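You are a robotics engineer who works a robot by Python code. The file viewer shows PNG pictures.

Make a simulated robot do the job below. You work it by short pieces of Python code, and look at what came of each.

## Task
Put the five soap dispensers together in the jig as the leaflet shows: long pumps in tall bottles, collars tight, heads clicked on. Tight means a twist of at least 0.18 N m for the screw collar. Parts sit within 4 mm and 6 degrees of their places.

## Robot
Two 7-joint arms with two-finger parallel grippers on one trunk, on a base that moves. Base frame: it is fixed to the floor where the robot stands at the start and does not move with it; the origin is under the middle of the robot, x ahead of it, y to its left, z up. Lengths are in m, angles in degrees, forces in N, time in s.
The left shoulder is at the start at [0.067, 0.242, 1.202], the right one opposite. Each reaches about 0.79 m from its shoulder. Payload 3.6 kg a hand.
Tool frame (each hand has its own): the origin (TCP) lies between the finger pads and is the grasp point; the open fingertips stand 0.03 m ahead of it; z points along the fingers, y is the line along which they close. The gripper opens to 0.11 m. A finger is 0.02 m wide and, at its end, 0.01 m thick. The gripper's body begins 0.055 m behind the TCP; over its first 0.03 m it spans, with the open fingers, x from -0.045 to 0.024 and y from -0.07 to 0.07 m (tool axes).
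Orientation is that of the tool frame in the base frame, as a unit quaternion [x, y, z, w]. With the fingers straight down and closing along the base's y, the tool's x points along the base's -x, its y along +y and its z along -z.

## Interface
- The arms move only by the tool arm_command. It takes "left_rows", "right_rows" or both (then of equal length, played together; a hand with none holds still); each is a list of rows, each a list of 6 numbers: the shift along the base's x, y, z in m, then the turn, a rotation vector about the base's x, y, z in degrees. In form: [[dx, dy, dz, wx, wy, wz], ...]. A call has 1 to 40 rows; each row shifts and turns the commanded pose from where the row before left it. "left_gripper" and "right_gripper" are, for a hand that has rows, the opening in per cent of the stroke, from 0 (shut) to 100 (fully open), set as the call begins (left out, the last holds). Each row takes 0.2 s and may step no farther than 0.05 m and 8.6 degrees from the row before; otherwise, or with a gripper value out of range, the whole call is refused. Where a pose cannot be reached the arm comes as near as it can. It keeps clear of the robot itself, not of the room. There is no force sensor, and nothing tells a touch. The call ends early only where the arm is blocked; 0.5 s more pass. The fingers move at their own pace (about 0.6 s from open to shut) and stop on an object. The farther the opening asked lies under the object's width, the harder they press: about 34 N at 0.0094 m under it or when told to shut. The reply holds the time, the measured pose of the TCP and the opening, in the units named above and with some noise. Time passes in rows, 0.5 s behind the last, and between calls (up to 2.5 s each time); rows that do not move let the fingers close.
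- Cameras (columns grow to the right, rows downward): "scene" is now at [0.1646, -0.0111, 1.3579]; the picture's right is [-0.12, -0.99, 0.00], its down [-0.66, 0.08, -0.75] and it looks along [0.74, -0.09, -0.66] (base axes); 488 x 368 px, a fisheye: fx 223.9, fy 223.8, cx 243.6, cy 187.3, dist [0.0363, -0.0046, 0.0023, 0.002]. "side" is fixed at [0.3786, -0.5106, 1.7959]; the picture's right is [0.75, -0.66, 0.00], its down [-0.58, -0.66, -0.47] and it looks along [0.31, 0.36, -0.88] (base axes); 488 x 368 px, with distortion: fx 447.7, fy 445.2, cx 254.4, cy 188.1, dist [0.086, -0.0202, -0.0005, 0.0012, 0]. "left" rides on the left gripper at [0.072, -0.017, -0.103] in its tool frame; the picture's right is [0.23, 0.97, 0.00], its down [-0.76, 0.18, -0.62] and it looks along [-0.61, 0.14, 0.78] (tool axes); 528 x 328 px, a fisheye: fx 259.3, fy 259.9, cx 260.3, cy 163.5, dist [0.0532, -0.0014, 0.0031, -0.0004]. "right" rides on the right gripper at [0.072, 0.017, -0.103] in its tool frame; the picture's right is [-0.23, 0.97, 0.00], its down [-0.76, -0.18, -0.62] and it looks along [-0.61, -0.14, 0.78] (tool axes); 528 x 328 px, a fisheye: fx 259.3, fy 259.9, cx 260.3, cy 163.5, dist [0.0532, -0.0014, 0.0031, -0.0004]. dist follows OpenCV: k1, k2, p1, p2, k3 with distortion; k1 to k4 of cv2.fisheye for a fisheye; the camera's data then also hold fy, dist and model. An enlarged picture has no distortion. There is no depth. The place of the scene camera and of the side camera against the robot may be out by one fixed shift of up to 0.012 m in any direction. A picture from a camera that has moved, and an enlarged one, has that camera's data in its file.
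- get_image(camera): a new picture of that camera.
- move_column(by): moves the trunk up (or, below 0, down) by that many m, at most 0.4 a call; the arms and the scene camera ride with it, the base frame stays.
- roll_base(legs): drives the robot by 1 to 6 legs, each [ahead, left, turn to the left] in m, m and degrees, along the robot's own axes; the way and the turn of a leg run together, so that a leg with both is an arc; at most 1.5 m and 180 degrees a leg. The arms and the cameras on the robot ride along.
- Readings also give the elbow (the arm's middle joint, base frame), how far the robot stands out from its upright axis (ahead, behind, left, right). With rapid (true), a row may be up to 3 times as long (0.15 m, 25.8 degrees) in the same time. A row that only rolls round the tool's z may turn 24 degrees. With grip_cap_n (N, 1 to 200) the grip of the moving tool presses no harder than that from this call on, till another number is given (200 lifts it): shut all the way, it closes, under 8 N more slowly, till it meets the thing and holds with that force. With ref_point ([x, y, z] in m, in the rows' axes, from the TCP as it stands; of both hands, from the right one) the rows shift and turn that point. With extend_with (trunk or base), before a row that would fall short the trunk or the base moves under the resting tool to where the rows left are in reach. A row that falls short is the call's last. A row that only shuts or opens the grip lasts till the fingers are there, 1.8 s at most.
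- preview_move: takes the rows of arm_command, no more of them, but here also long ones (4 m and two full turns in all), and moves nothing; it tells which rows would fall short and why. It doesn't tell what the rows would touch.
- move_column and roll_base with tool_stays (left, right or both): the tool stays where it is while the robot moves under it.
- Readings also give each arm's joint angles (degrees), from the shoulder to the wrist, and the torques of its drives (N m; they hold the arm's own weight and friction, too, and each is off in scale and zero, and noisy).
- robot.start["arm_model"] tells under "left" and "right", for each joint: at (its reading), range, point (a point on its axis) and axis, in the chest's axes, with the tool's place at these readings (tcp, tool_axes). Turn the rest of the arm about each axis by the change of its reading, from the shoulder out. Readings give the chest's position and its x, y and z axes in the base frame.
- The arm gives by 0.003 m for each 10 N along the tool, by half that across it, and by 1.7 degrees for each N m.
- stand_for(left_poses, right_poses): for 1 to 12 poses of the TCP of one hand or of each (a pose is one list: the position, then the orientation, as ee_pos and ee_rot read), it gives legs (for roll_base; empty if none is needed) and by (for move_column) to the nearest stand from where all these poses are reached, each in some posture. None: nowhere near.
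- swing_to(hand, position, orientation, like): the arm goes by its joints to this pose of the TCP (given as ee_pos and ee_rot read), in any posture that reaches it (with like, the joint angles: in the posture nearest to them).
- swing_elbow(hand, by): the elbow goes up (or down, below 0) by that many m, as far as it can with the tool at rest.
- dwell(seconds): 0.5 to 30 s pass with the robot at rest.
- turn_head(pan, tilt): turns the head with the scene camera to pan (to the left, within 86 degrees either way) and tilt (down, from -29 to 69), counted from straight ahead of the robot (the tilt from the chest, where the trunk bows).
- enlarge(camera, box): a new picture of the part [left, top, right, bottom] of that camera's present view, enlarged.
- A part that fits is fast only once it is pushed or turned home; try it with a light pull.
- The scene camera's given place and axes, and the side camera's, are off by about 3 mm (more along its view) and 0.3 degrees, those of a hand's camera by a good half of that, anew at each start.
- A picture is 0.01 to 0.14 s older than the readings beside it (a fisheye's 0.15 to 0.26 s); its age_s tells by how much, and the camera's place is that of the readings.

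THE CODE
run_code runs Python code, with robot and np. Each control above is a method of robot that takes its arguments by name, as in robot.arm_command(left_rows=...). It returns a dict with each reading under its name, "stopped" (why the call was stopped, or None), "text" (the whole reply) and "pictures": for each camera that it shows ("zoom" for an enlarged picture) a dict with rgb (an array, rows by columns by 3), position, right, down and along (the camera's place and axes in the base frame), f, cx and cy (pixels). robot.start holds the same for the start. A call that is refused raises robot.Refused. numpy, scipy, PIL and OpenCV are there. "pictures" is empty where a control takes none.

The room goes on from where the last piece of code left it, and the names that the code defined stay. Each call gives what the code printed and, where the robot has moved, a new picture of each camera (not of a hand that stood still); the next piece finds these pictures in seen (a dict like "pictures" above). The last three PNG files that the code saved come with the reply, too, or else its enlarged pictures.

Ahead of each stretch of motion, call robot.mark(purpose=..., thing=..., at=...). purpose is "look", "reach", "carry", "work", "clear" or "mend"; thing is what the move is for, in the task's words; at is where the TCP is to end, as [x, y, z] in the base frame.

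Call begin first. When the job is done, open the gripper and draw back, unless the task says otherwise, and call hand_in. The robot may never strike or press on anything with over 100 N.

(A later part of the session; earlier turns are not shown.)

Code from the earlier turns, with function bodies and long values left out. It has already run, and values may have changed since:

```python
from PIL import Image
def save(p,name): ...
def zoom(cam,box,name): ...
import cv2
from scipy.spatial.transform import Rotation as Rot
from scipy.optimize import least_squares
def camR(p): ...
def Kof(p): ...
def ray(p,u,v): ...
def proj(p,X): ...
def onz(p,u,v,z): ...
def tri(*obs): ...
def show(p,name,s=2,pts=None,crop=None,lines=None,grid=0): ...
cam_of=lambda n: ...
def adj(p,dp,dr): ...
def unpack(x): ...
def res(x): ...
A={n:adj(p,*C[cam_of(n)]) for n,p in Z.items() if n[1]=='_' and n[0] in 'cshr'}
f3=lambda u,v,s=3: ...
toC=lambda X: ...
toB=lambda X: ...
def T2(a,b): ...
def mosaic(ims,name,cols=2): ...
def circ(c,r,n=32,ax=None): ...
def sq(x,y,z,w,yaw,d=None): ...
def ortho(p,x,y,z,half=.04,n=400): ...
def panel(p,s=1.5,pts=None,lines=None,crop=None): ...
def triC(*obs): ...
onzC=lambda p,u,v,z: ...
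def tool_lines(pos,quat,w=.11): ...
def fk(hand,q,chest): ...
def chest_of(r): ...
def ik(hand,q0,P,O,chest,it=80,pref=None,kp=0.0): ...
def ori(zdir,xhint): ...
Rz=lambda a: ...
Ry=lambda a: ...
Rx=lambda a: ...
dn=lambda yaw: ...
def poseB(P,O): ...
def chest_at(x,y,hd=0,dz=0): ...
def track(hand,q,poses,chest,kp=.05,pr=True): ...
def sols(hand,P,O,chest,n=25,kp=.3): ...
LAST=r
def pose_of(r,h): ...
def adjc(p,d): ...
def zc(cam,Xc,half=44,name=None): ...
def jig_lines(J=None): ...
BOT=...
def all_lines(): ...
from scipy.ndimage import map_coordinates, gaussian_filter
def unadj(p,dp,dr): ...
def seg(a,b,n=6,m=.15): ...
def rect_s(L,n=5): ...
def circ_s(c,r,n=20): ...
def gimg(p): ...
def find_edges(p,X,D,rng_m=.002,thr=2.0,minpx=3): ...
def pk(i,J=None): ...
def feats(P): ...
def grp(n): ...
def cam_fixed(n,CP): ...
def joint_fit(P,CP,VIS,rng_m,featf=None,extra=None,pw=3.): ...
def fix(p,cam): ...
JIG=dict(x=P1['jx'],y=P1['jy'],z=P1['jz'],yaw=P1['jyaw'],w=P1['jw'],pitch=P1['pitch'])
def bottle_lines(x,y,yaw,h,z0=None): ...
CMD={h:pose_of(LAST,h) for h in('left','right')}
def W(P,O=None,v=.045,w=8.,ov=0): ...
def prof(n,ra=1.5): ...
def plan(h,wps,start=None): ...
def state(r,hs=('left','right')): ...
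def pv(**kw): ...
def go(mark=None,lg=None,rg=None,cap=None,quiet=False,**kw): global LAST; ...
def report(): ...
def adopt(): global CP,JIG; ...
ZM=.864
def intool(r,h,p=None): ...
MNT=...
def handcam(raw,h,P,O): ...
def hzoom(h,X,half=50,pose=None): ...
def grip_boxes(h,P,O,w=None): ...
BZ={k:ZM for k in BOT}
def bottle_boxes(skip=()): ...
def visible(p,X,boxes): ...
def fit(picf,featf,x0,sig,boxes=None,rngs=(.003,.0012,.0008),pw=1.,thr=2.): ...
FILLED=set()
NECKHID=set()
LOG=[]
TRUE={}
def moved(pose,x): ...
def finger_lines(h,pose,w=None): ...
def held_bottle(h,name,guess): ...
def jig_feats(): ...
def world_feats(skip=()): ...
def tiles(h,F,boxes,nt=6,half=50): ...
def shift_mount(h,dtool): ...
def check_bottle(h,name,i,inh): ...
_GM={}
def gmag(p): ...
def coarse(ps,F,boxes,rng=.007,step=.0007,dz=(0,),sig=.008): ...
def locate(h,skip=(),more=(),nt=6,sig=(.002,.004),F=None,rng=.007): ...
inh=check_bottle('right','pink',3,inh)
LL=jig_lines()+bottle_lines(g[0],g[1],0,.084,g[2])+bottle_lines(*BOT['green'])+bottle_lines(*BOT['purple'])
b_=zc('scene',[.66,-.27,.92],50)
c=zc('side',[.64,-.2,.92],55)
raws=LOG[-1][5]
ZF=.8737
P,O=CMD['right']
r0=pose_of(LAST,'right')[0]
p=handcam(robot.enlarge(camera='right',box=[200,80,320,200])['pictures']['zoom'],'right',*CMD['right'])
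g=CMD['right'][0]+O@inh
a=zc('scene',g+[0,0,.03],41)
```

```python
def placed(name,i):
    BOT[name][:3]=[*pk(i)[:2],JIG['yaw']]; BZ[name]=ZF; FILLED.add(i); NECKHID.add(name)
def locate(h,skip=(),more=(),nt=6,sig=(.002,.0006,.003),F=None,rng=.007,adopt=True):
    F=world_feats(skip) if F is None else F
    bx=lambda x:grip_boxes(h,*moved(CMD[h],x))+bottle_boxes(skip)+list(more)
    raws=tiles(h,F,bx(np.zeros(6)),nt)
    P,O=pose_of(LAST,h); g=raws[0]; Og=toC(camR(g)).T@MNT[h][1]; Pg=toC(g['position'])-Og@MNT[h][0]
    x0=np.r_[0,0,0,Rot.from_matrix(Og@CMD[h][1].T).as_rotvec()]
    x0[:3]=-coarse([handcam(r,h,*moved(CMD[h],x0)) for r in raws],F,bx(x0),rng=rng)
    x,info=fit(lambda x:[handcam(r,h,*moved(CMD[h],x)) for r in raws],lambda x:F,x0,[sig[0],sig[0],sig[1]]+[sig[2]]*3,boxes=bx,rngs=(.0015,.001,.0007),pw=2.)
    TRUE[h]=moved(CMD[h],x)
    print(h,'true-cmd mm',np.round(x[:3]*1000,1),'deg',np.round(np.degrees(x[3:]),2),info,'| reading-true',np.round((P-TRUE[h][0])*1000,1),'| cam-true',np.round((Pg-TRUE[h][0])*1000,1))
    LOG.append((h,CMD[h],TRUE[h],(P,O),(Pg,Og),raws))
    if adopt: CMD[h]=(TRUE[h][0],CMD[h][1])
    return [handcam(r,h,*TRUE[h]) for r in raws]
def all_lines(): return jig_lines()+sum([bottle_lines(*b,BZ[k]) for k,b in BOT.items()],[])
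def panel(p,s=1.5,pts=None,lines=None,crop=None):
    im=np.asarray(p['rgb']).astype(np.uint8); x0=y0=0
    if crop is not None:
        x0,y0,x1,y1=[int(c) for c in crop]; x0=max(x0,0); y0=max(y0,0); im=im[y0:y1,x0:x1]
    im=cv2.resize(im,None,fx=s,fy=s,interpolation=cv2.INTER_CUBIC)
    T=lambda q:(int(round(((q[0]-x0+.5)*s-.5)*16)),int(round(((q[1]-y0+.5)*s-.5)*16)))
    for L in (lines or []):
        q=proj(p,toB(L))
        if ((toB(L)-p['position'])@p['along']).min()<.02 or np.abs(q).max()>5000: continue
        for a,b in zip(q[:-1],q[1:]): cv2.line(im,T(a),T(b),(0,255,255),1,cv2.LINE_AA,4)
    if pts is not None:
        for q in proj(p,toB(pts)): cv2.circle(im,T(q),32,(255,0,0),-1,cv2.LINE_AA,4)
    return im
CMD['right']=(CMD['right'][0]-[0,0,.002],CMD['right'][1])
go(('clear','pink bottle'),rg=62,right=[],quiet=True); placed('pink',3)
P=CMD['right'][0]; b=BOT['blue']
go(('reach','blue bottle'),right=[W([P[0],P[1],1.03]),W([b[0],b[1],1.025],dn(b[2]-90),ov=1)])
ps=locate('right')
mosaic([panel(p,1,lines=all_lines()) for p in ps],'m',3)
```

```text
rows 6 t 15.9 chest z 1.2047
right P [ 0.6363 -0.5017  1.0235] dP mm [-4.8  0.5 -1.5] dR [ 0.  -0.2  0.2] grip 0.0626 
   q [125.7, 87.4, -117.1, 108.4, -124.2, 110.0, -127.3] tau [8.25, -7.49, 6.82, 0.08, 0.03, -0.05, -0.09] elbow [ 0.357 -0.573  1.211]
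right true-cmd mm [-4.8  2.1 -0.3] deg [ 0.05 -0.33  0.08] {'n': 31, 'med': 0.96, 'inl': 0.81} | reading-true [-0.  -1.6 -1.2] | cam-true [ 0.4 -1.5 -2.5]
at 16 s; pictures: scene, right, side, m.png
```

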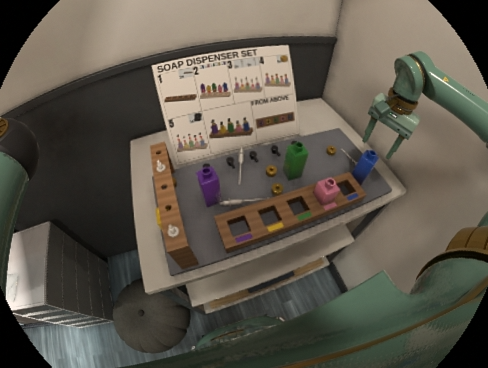

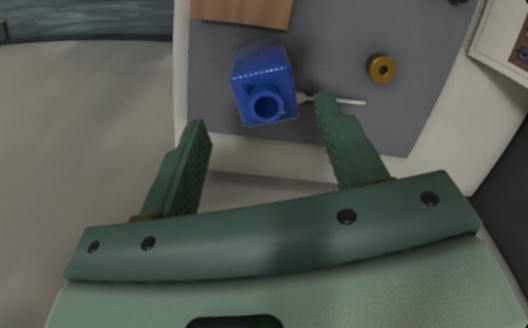

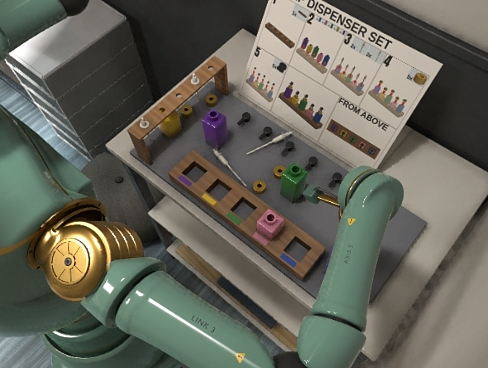

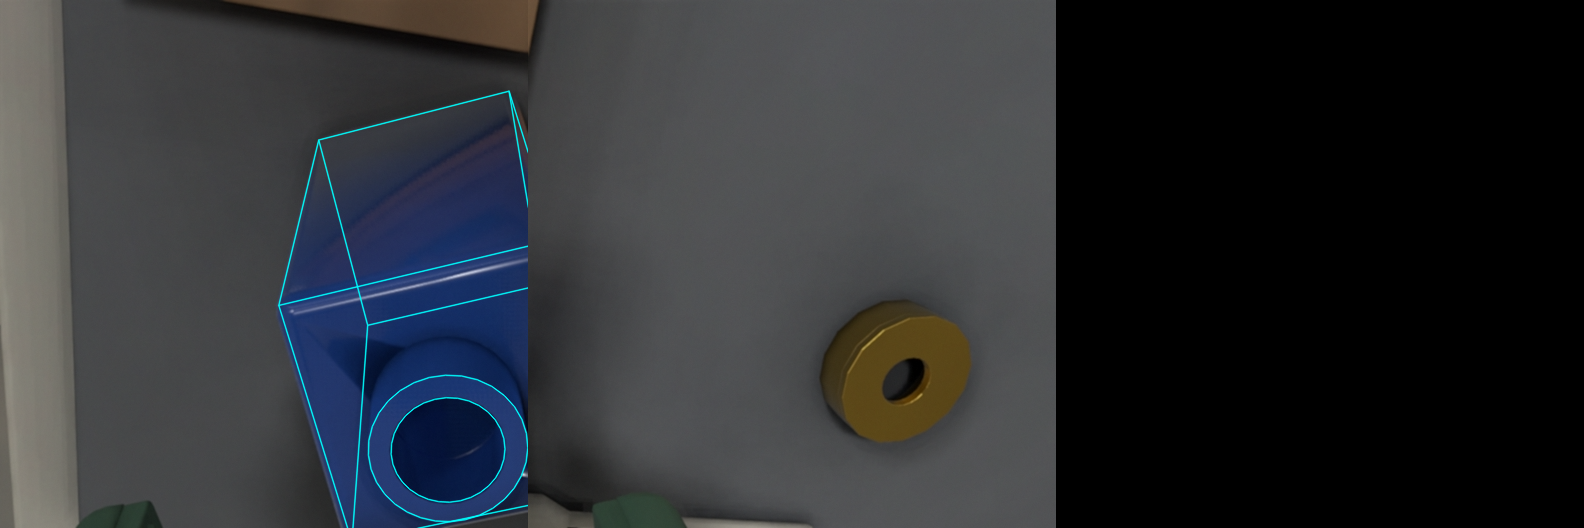

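```python
def bottle_pick_carry(h,name,i,zg,O0,O1,bias=(0,0,0),via=None):
    b=BOT[name]; g={'right':'rg','left':'lg'}[h]
    go(('reach',name+' bottle'),quiet=True,**{h:[W([b[0],b[1],zg],O0,v=.035)]})
    r=go(quiet=True,**{g:34,h:[]}); print('grip',r[h+'_grip_width'])
    inh=(np.array([b[0],b[1],ZM])-CMD[h][0])@CMD[h][1]
    go(('carry',name+' bottle'),**{h:[W([b[0],b[1],zg+.054],v=.035)]+(via or [])+[W(pk(i)+[0,0,.008]+bias-O1@inh,O1,v=.035,ov=1)]})
    return check_bottle(h,name,i,inh)
inh=bottle_pick_carry('right','blue',4,.958,dn(BOT['blue'][2]-90),dn(-90),bias=np.array([-.002,0,0]))
```

```text
grip 0.0414
rows 6 t 18.9 chest z 1.2046
right P [ 0.6133 -0.421   0.9994] dP mm [ 1.8 -1.9 -0.1] dR [-0.1 -0.2  0.5] grip 0.0417 
   q [117.1, 85.3, -113.2, 123.7, -123.6, 103.8, -85.5] tau [7.98, -3.74, 6.5, 0.66, -0.11, -0.12, -0.02] elbow [ 0.366 -0.572  1.209]
right true-cmd mm [ 3.3 -0.8 -0.3] deg [-0.16 -0.19  0.44] {'n': 49, 'med': 0.23, 'inl': 0.82} | reading-true [-1.5 -1.1  0.3] | cam-true [-1.9 -1.2 -1.3]
blue held: neck [ 0.6148 -0.4188  1.0201] in tool [ 0.0011  0.0001 -0.021 ] 6.113842203425296e-05 {'n': 60, 'med': 0.21, 'inl': 0.97}
bottom [ 0.6148 -0.4188  0.9081] to pocket mm [ -1.3  -0.3 -10.6]
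at 19 s; pictures: scene, right, side, m.png
```

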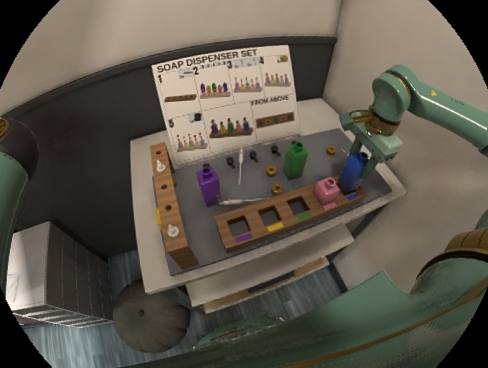

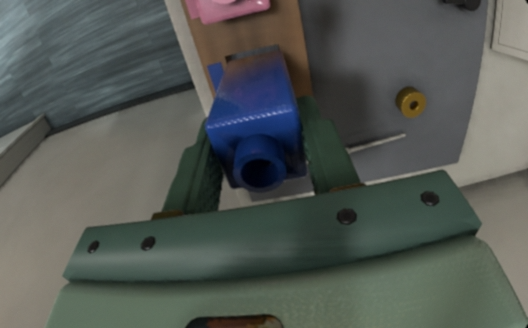

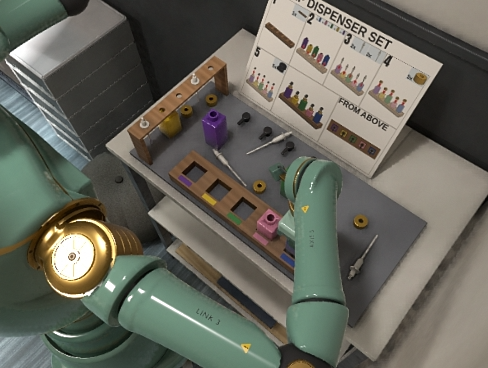

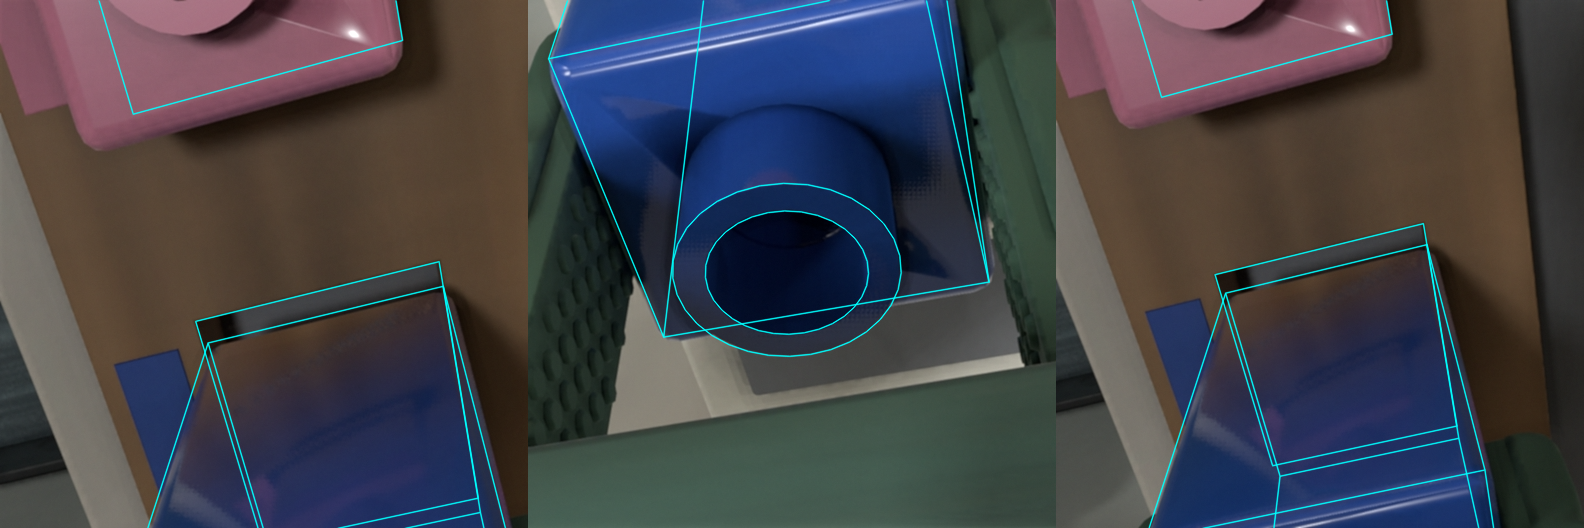

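```python
def force(h,r0,r1):
    """rough outer force on the tool from the change of the drive torques"""
    p,o,ax,pts=fk(h,r1[h+'_joint angles'],chest_of(r1)); J=np.cross(ax,p-pts)
    dt=np.array(r1[h+'_joint torques'])-np.array(r0[h+'_joint torques']); w=1/np.array([.6,.6,.5,.4,.08,.08,.06])
    return np.round(-np.linalg.lstsq(J*w[:,None],dt*w,rcond=None)[0],1)
def seat(h,name,i,dx,dy,dz):
    P,O=CMD[h]; r0=LAST
    go(('carry',name+' bottle'),**{h:[W(P+[dx,dy,-.005],v=.008),W(P+[dx,dy,dz],v=.014)]})
    print('moved',pose_of(LAST,h)[0]-pose_of(r0,h)[0],'F',force(h,r0,LAST))
    a=zc('scene',pk(i)+[0,0,.04],45)
    mosaic([panel(a,1,lines=bottle_lines(*pk(i)[:2],0,BOT[name][3],ZF))],'m',1)
seat('right','blue',4,-.0017,-.0003,-.0325)
```

```text
rows 3 t 19.9 chest z 1.2047
right P [ 0.6118 -0.4231  0.9669] dP mm [-1.3 -2.9  0.3] dR [ 0.2 -0.3  0.3] grip 0.0417 
   q [112.6, 85.2, -115.0, 123.2, -123.8, 96.8, -82.3] tau [7.86, -2.94, 6.47, -0.12, -0.6, -0.05, -0.07] elbow [ 0.365 -0.57   1.202]
moved [-0.0014 -0.0021 -0.0325] F [-0.   3.2  0.1]
at 20 s; pictures: scene, right, side, m.png
```

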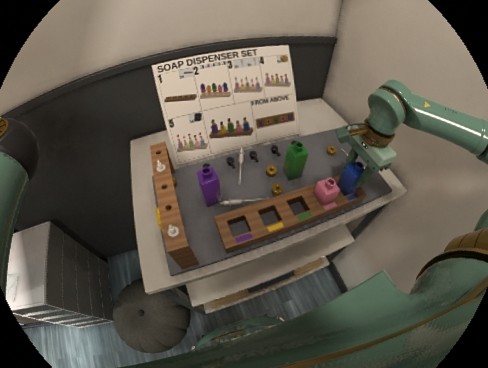

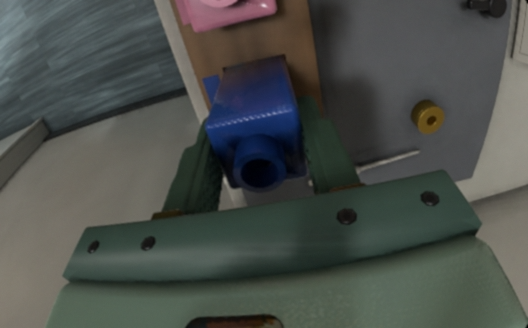

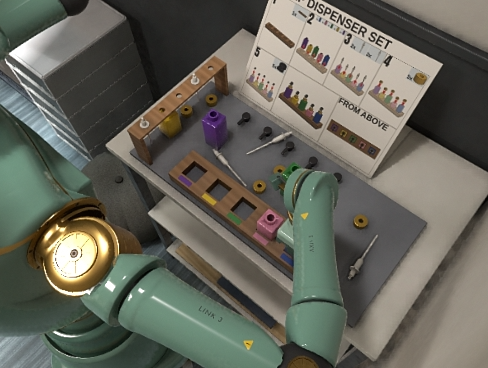

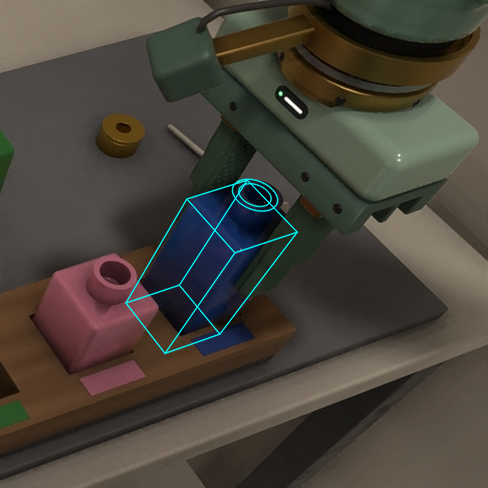

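```python
go(('clear','blue bottle'),rg=62,right=[],quiet=True); placed('blue',4)
P=CMD['right'][0]; b=BOT['green']
go(('reach','green bottle'),right=[W([P[0],P[1],1.035]),W([b[0],b[1],1.025],dn(b[2]-90),ov=1)])
ps=locate('right')
mosaic([panel(p,1,lines=all_lines()) for p in ps],'m2',3)
if np.abs(TRUE['right'][0]-LOG[-1][1][0]).max()<.006:
    inh=bottle_pick_carry('right','green',2,.958,dn(BOT['green'][2]-90),dn(-90),bias=np.array([-.003,0,0]))
```

```text
rows 6 t 22.1 chest z 1.205
right P [ 0.726  -0.3218  1.0278] dP mm [-1.7 -2.6  2.8] dR [-0.2 -0.1  0.2] grip 0.0616 
   q [112.1, 55.8, -106.6, 104.4, -114.7, 101.1, -72.7] tau [13.88, -2.33, 6.97, -0.4, -0.1, -0.07, 0.01] elbow [ 0.505 -0.509  1.247]
right true-cmd mm [-0.8 -1.   0.9] deg [-0.04  0.22  0.44] {'n': 328, 'med': 0.24, 'inl': 0.94} | reading-true [-0.9 -1.7  1.9] | cam-true [-0.   0.2 -0.1]
grip 0.0417
rows 6 t 25.0 chest z 1.205
right P [ 0.6097 -0.2695  1.    ] dP mm [-0.6 -0.3  0.5] dR [-0.1  0.2  0.1] grip 0.0417 
   q [107.7, 62.0, -104.6, 132.9, -120.9, 99.8, -51.1] tau [10.57, -1.79, 6.01, -0.48, 0.04, -0.07, -0.05] elbow [ 0.482 -0.528  1.229]
right true-cmd mm [3.9 1.  0.5] deg [-0.23  0.16  0.05] {'n': 139, 'med': 0.61, 'inl': 0.8} | reading-true [-4.5 -1.4  0. ] | cam-true [-5.3 -0.3 -0.9]
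green held: neck [ 0.6145 -0.2675  1.02  ] in tool [ 0.0005  0.0002 -0.0201] 4.472732845964714e-05 {'n': 60, 'med': 0.45, 'inl': 0.92}
bottom [ 0.6145 -0.2675  0.908 ] to pocket mm [ -1.1  -1.7 -10.6]
at 25 s; pictures: scene, right, side, m2.png, m.png
```

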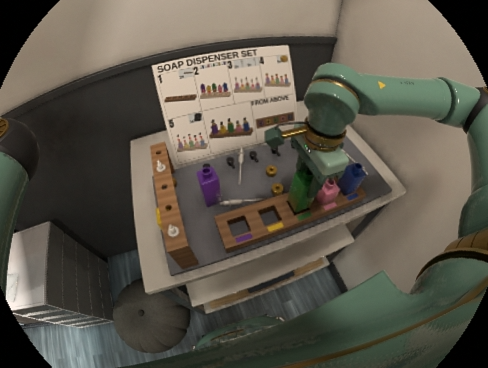

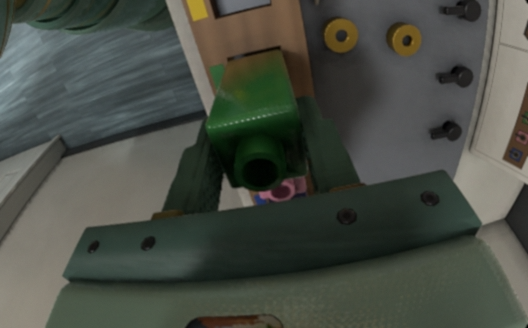

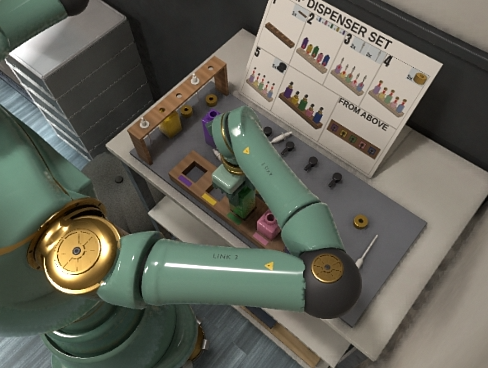

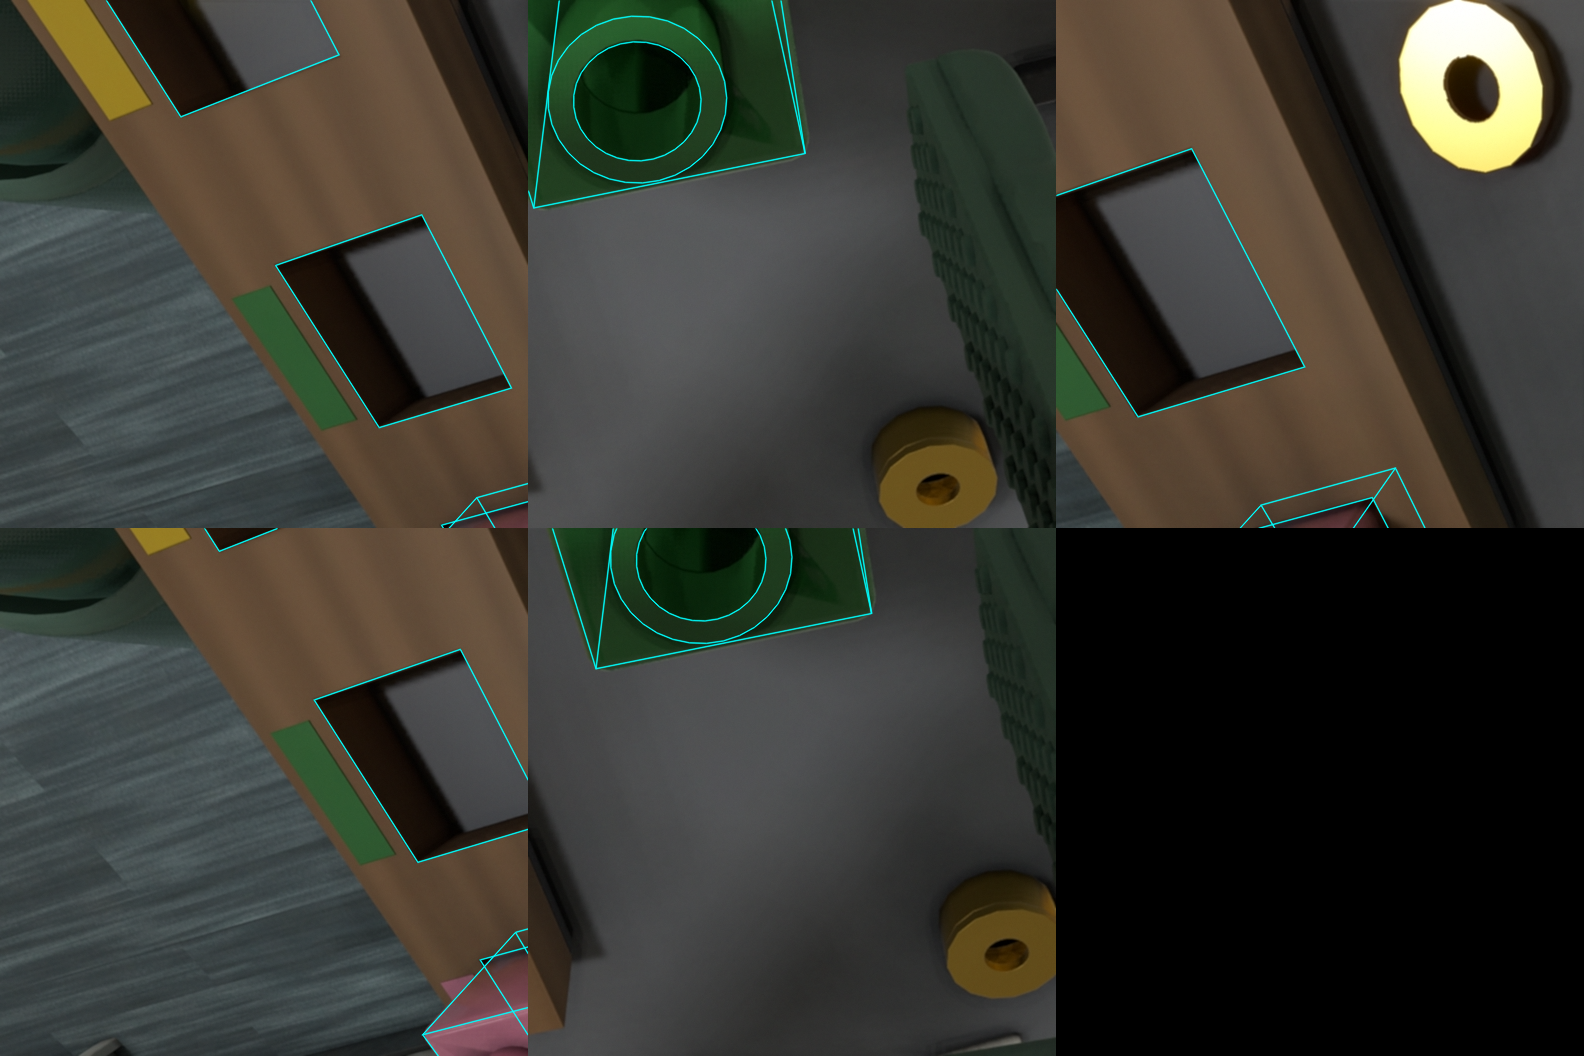

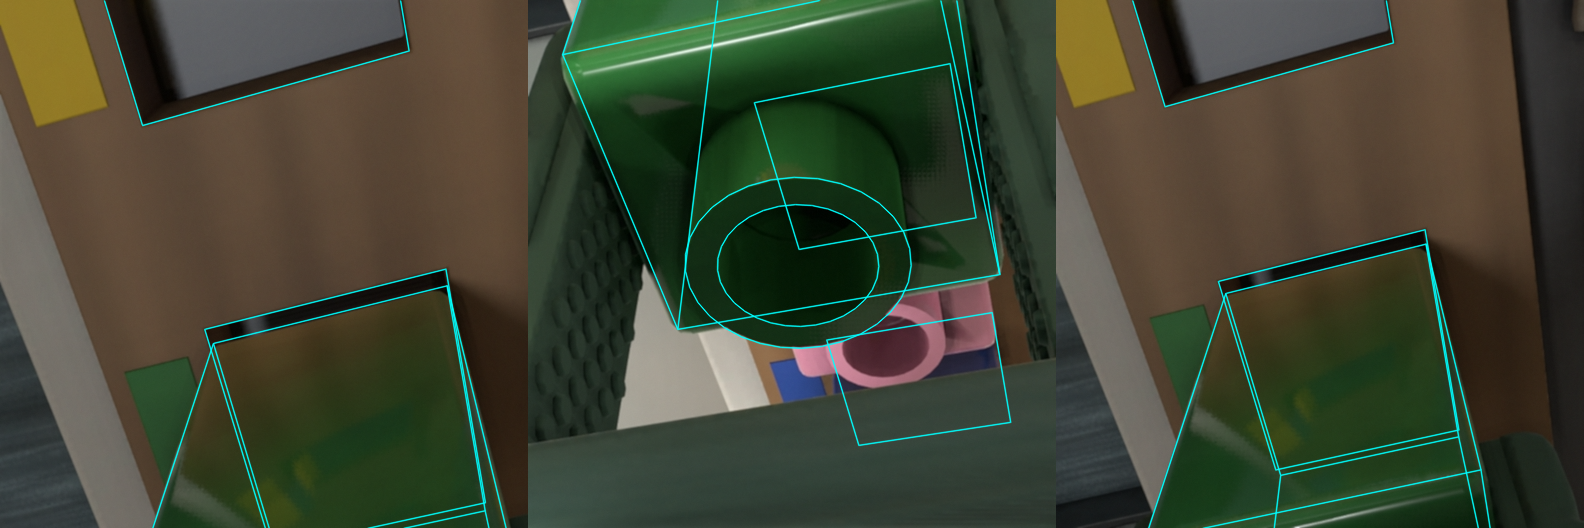

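```python
seat('right','green',2,-.0012,-.0009,-.0325)
```

```text
rows 3 t 26.1 chest z 1.2087
right P [ 0.6081 -0.2687  0.9806] dP mm [-4.9  0.3 13.1] dR [0.1 0.8 0.4] grip 0.0419 
   q [105.6, 61.4, -106.8, 131.8, -121.9, 96.4, -50.1] tau [1.07, -1.62, -2.15, -0.08, -1.04, -0.92, 0.03] elbow [ 0.485 -0.526  1.226]
moved [-0.0016  0.0008 -0.0194] F [-5.3 -1.3 36.1]
at 26 s; pictures: scene, right, side, m.png
```

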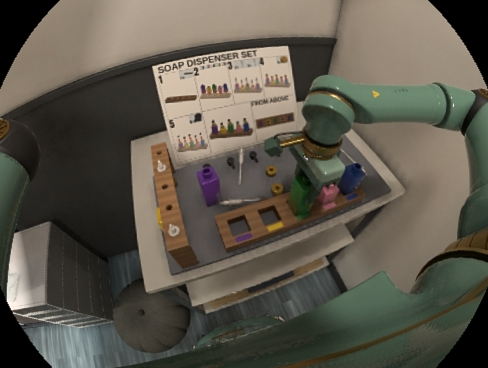

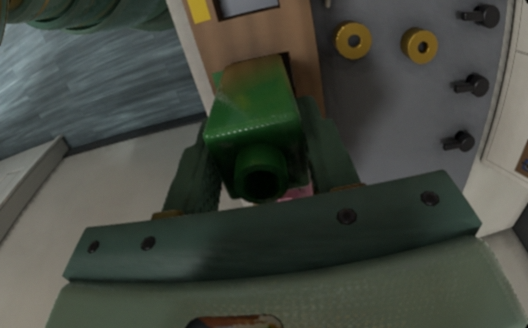

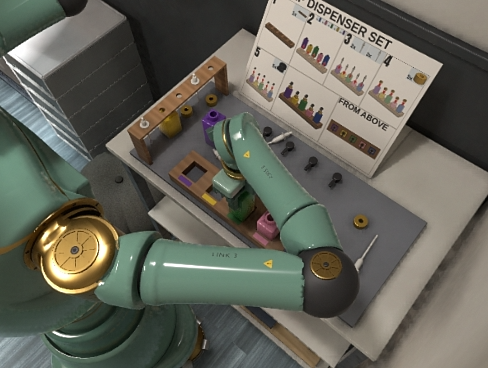

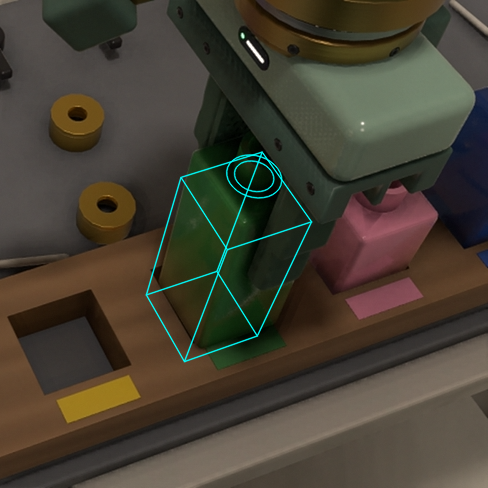

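```python
f15=lambda u,v:f3(u,v,1.5)
print('P1 tip',triC((A['side_p1'],*f15(1292-732,189)),(A['S_p1'],1271-976,638-488)), 'end',triC((A['side_p1'],*f15(925-732,370)),(A['S_p1'],1261-976,845-488)))
print('P2 tip',triC((A['side_p2'],*f15(222,667-558)),(A['R_j1'],833-528,930-528)),'end',triC((A['side_p2'],*f15(489,968-558)),(A['R_j3'],1426-1056,403)))
print('P3 end',triC((A['side_p3'],*f15(1208-732,697-558)),(A['S_blue'],153,174)),'tip',onzC(A['side_p3'],*f15(980-732,1051-558),.8775))
ims=[]
for n,c in [('side_p1',(.80,-.192)),('R_j1',(.688,-.135)),('side_p3',(.70,-.53))]:
    ims.append(ortho(A[n],c[0],c[1],.875,half=.07,n=700))
mosaic(ims,'m',3)
```

```text
P1 tip (array([ 0.8603, -0.2172,  0.8767]), [0.0001, 0.0001]) end (array([ 0.7425, -0.1686,  0.8672]), [0.0002, 0.0002])
P2 tip (array([ 0.6882, -0.1101,  0.8959]), [0.0, 0.0]) end (array([ 0.6753, -0.2234,  0.8614]), [0.0, 0.0])
P3 end (array([ 0.7642, -0.5303,  0.8657]), [0.0009, 0.0009]) tip [ 0.6384 -0.5382  0.8775]
at 26 s; pictures: none, as the robot has not moved
```

```python
q0=handcam(robot.enlarge(camera='right',box=[190,10,330,150])['pictures']['zoom'],'right',*CMD['right'])
P,O=CMD['right']
go(('mend','green bottle'),right=[W(P+[0,0,.022],v=.014)])
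inh=inh+[0,0,-.008]
bb=[(np.array([*pk(2)[:2],.96]),np.eye(3),np.array([.0225,.0225,.058]))]
ps=locate('right',skip=['green'],more=bb)
P,O=TRUE['right']; g=P+O@inh
q1=handcam(robot.enlarge(camera='right',box=[190,10,330,150])['pictures']['zoom'],'right',P,O)
q2=handcam(robot.enlarge(camera='right',box=[190,90,330,230])['pictures']['zoom'],'right',P,O)
LL=jig_lines()+bottle_lines(g[0],g[1],0,.112,g[2])
mosaic([panel(q0,1),panel(q1,1,lines=LL),panel(q2,1,lines=LL),panel(zc('scene',g+[0,0,.03],41),1,lines=LL),panel(zc('side',g+[0,0,.02],41),1,lines=LL),panel(zc('side',g+[0,0,.02],41),1)],'m',3)
print(g)
```

```text
rows 2 t 26.9 chest z 1.2074
right P [ 0.609  -0.2725  0.989 ] dP mm [-4.1 -3.5 -0.5] dR [-0.  -0.2  0.2] grip 0.0419 
   q [106.8, 62.5, -106.3, 133.1, -122.2, 97.4, -50.2] tau [11.22, -2.2, 6.03, -0.05, -0.08, 0.01, -0.04] elbow [ 0.483 -0.528  1.224]
right true-cmd mm [-3.1 -1.8 -1.1] deg [-0.12 -0.29 -0.02] {'n': 74, 'med': 0.7, 'inl': 0.76} | reading-true [-1.  -1.7  0.6] | cam-true [-1.7  0.1 -1.8]
[ 0.6109 -0.27    0.9045]
at 27 s; pictures: scene, right, side, m.png
```

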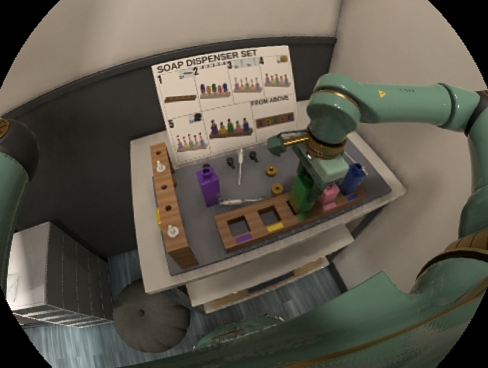

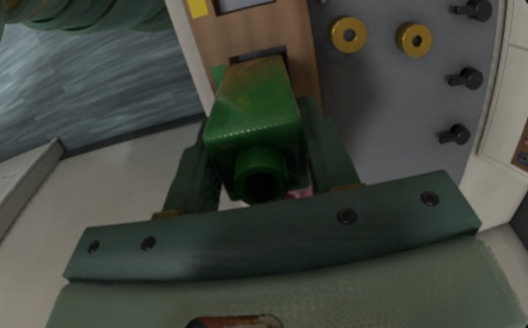

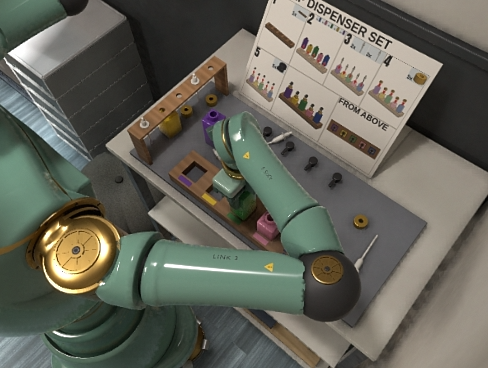

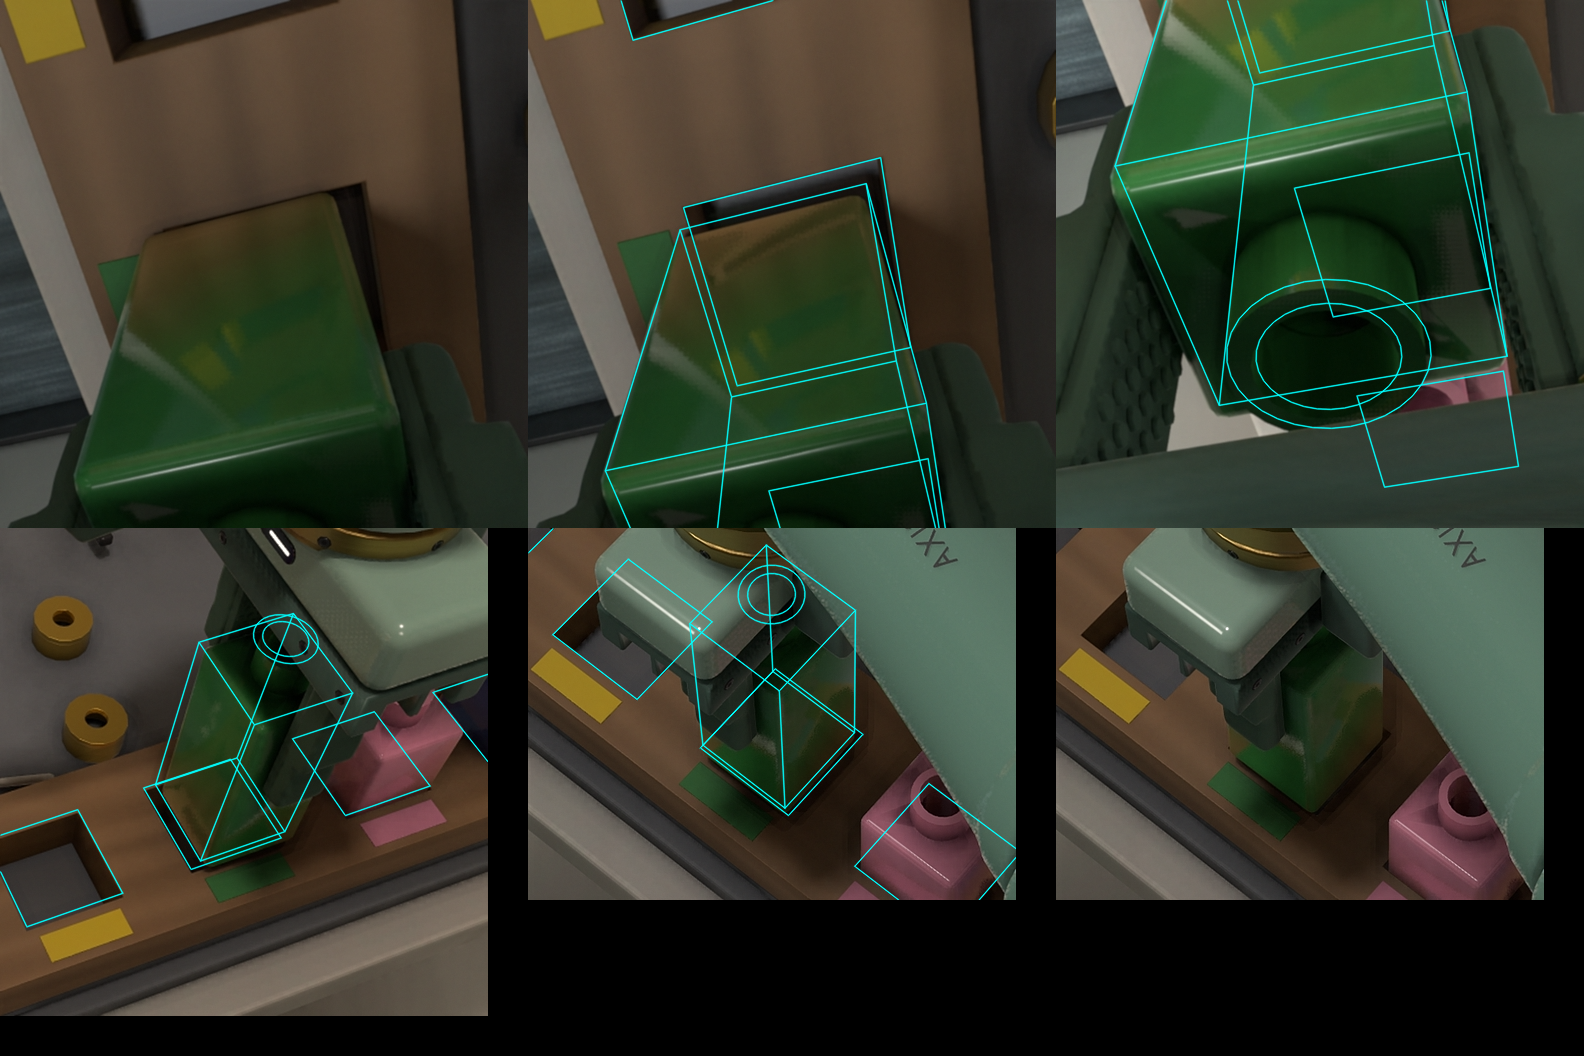

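```python
def fit2(ps,featf,x0,sig,boxes=None,rngs=(.002,.001,.0006),pw=1.,thr=2.,wts=None):
    """featf(x,p)->(X,D,mask) for a model seen by picture p"""
    x=np.array(x0,float); x0=x.copy(); sig=np.array(sig,float); wts=wts or [1]*len(ps)
    for rg in rngs:
        obs=[]
        for p,w in zip(ps,wts):
            X,D,m=featf(x,p); e,nr,ok=find_edges(p,X,D,rng_m=rg,thr=thr); ok&=m
            if boxes is not None: ok&=visible(p,X,boxes)
            if ok.any(): obs.append((p,e[ok],nr[ok],ok,w))
        def rs(x,det=False):
            r=[((proj(p,toB(featf(x,p)[0][ok]))-e)*nr).sum(1) for p,e,nr,ok,w in obs]
            if det: return r
            return np.concatenate([np.sign(a)*np.sqrt(np.log1p(a**2))/pw*o[4] for a,o in zip(r,obs)]+[(x-x0)/sig])
        s=least_squares(rs,x,x_scale=sig,max_nfev=30); x=s.x
    return x,[(len(r),round(float(np.median(np.abs(r))),2)) for r in rs(x,True)]
def bottle_feat(c,R,H,p,rb=.002):
    o=toC(p['position']); hb=H-.016; hf=np.array([.02,.02,hb/2])-rb; cc=c+R@[0,0,hb/2]; Xs=[];Ds=[];ms=[]; ol=(o-cc)@R
    for a in range(3):
        i,j=[k for k in range(3) if k!=a]
        for si in(1,-1):
            for sj in(1,-1):
                n=14 if a==2 else 10; L=np.zeros((n,3)); L[:,a]=np.linspace(-.85,.85,n)*hf[a]; L[:,i]=si*hf[i]; L[:,j]=sj*hf[j]
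                d=np.eye(3)[a]; nn=np.cross(d,L[0]-ol); nn/=np.linalg.norm(nn)
                if nn[i]*si+nn[j]*sj<0: nn=-nn
                Xs.append(cc+(L+rb*nn)@R.T); Ds.append(np.tile(R@d,(n,1))); ms.append(np.full(n,nn[i]*si>=0 and nn[j]*sj>=0))
    for r in(.008,.011):
        X,D=circ_s([0,0,H],r,20); Xs.append(c+X@R.T); Ds.append(D@R.T); ms.append(np.ones(20,bool))
    return np.concatenate(Xs),np.concatenate(Ds),np.concatenate(ms)
def dots(p,X,m,s=1,lines=None):
    im=panel(p,s,lines=lines)
    for q in proj(p,toB(X[m])):
        if np.abs(q).max()<3000: cv2.circle(im,(int(((q[0]+.5)*s-.5)*16),int(((q[1]+.5)*s-.5)*16)),20,(255,60,60),-1,cv2.LINE_AA,4)
    return im
def fit_bottle(h,name,i,g,R0=np.eye(3),cams=('scene','side')):
    P,O=TRUE[h]; H=BOT[name][3]
    ps=[handcam(r,h,P,O) for r in [hzoom(h,g+[0,0,.02]+O@[.02,0,0],65,pose=TRUE[h]),hzoom(h,g+[0,0,H-.005],65,pose=TRUE[h])] if r]; nh=len(ps)
    ps+=[zc(c,g+[0,0,.03],41) for c in cams]
    ff=lambda x,p:bottle_feat(g+x[:3],Rot.from_rotvec(x[3:]).as_matrix()@R0,H,p)
    bx=grip_boxes(h,P,O)+bottle_boxes([name])
    x,info=fit2(ps,ff,np.zeros(6),[.002,.002,.002,.015,.015,.015],boxes=bx,rngs=(.002,.0012,.0007),wts=[1]*nh+[.6]*len(cams))
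    g1=g+x[:3]; print('bottom',g1,'tilt deg',np.round(np.degrees(x[3:]),2),info,'to pocket mm',np.round((pk(i)-g1)*1000,1))
    mosaic([dots(p,ff(x,p)[0],ff(x,p)[2]&visible(p,ff(x,p)[0],bx),lines=jig_lines()) for p in ps],'m',4 if len(ps)>3 else 3)
    return g1,x
g1,x=fit_bottle('right','green',2,g+[0,-.0015,0])
```

```text
bottom [ 0.6102 -0.2701  0.9086] tilt deg [-1.17  0.34 -0.26] [(40, 0.36), (42, 1.56), (25, 1.66), (9, 2.78)] to pocket mm [  3.2   1.  -11.1]
at 27 s; pictures: none, as the robot has not moved
```

View /workdir/runs/start0/m.png

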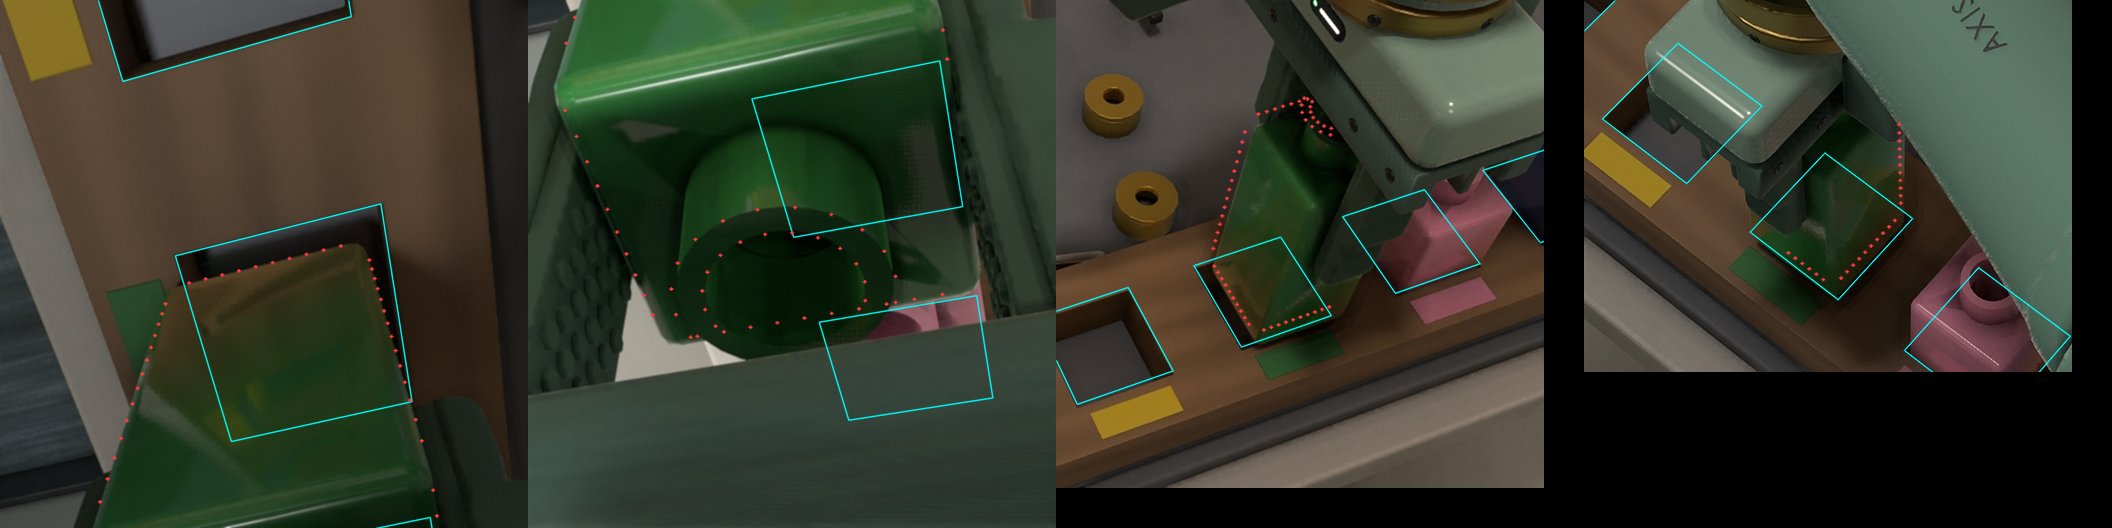

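```python
def mosaic(ims,name,cols=2):
    h=max(i.shape[0] for i in ims); w=max(i.shape[1] for i in ims); cols=max(1,min(cols,len(ims),1900//w)); rows=(len(ims)+cols-1)//cols
    o=np.zeros((rows*h,cols*w,3),np.uint8)
    for k,i in enumerate(ims): o[(k//cols)*h:(k//cols)*h+i.shape[0],(k%cols)*w:(k%cols)*w+i.shape[1]]=i
    Image.fromarray(o).save(name+'.png')
g1,x=fit_bottle('right','green',2,np.array([.6102,-.2722,.9035]))
```

```text
bottom [ 0.6098 -0.2706  0.9066] tilt deg [-0.67  0.37 -1.68] [(36, 0.47), (34, 0.84), (34, 2.4), (11, 3.37)] to pocket mm [ 3.5  1.5 -9.1]
at 27 s; pictures: m.png
```

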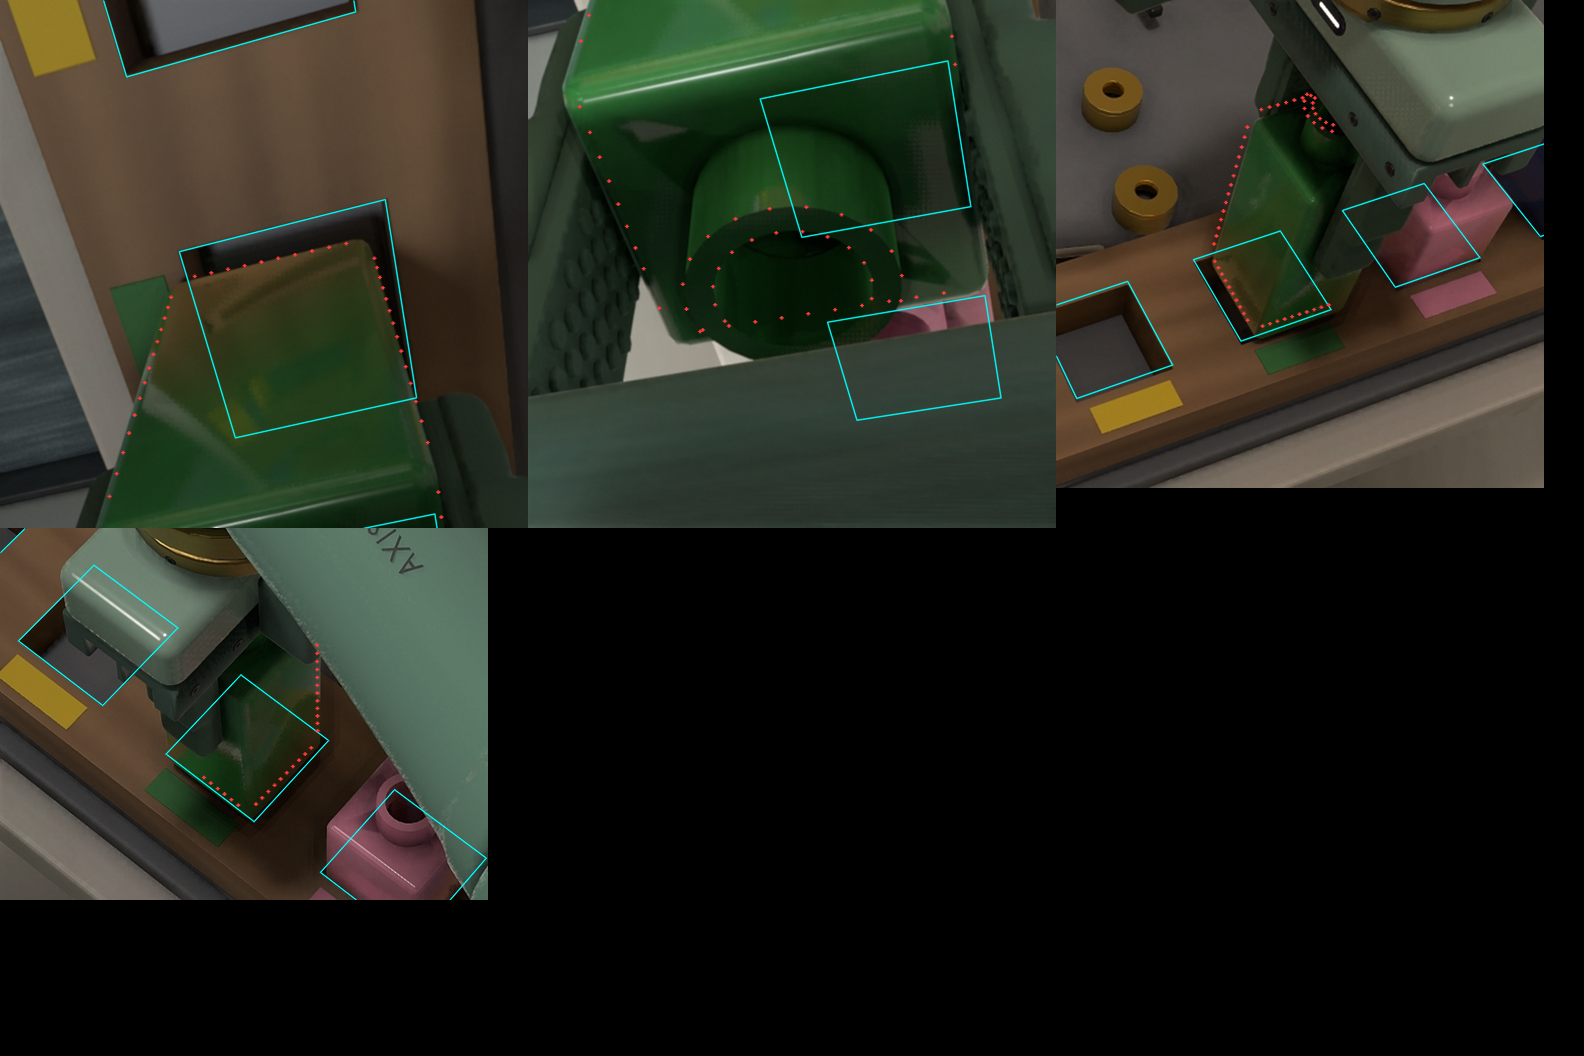

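```python
P,O=CMD['right']; inh=(np.array([.6095,-.2718,.904])-P)@O
go(('mend','green bottle'),right=[W(P+[.0038,.0026,-.002],v=.008)])
ps=locate('right',skip=['green'],more=bb)
P,O=TRUE['right']; g=P+O@inh; print(g,pk(2))
q1=handcam(robot.enlarge(camera='right',box=[200,15,310,125])['pictures']['zoom'],'right',P,O)
LL=jig_lines()
ims=[q1,zc('scene',g+[0,0,.01],30),zc('side',g+[0,0,.01],35)]
mosaic([dots(p,*bottle_feat(g,np.eye(3),.112,p)[::2],lines=LL) for p in ims]+[panel(p,1) for p in ims],'m',3)
```

```text
rows 1 t 27.4 chest z 1.2075
right P [ 0.6139 -0.2695  0.9859] dP mm [ 0.1 -1.2 -0.5] dR [-0.  -0.2  0.2] grip 0.0419 
   q [106.3, 61.5, -106.3, 132.3, -122.3, 97.0, -49.9] tau [11.06, -1.47, 6.09, 0.76, -0.13, -0.08, 0.0] elbow [ 0.488 -0.526  1.226]
right true-cmd mm [-1.3 -0.8  0.6] deg [-0.01 -0.3   0.19] {'n': 77, 'med': 0.45, 'inl': 0.83} | reading-true [ 1.5 -0.4 -1.2] | cam-true [-0.1  1.  -2.7]
[ 0.6124 -0.27    0.9026] [ 0.6134 -0.2692  0.8975]
at 27 s; pictures: scene, right, side, m.png
```

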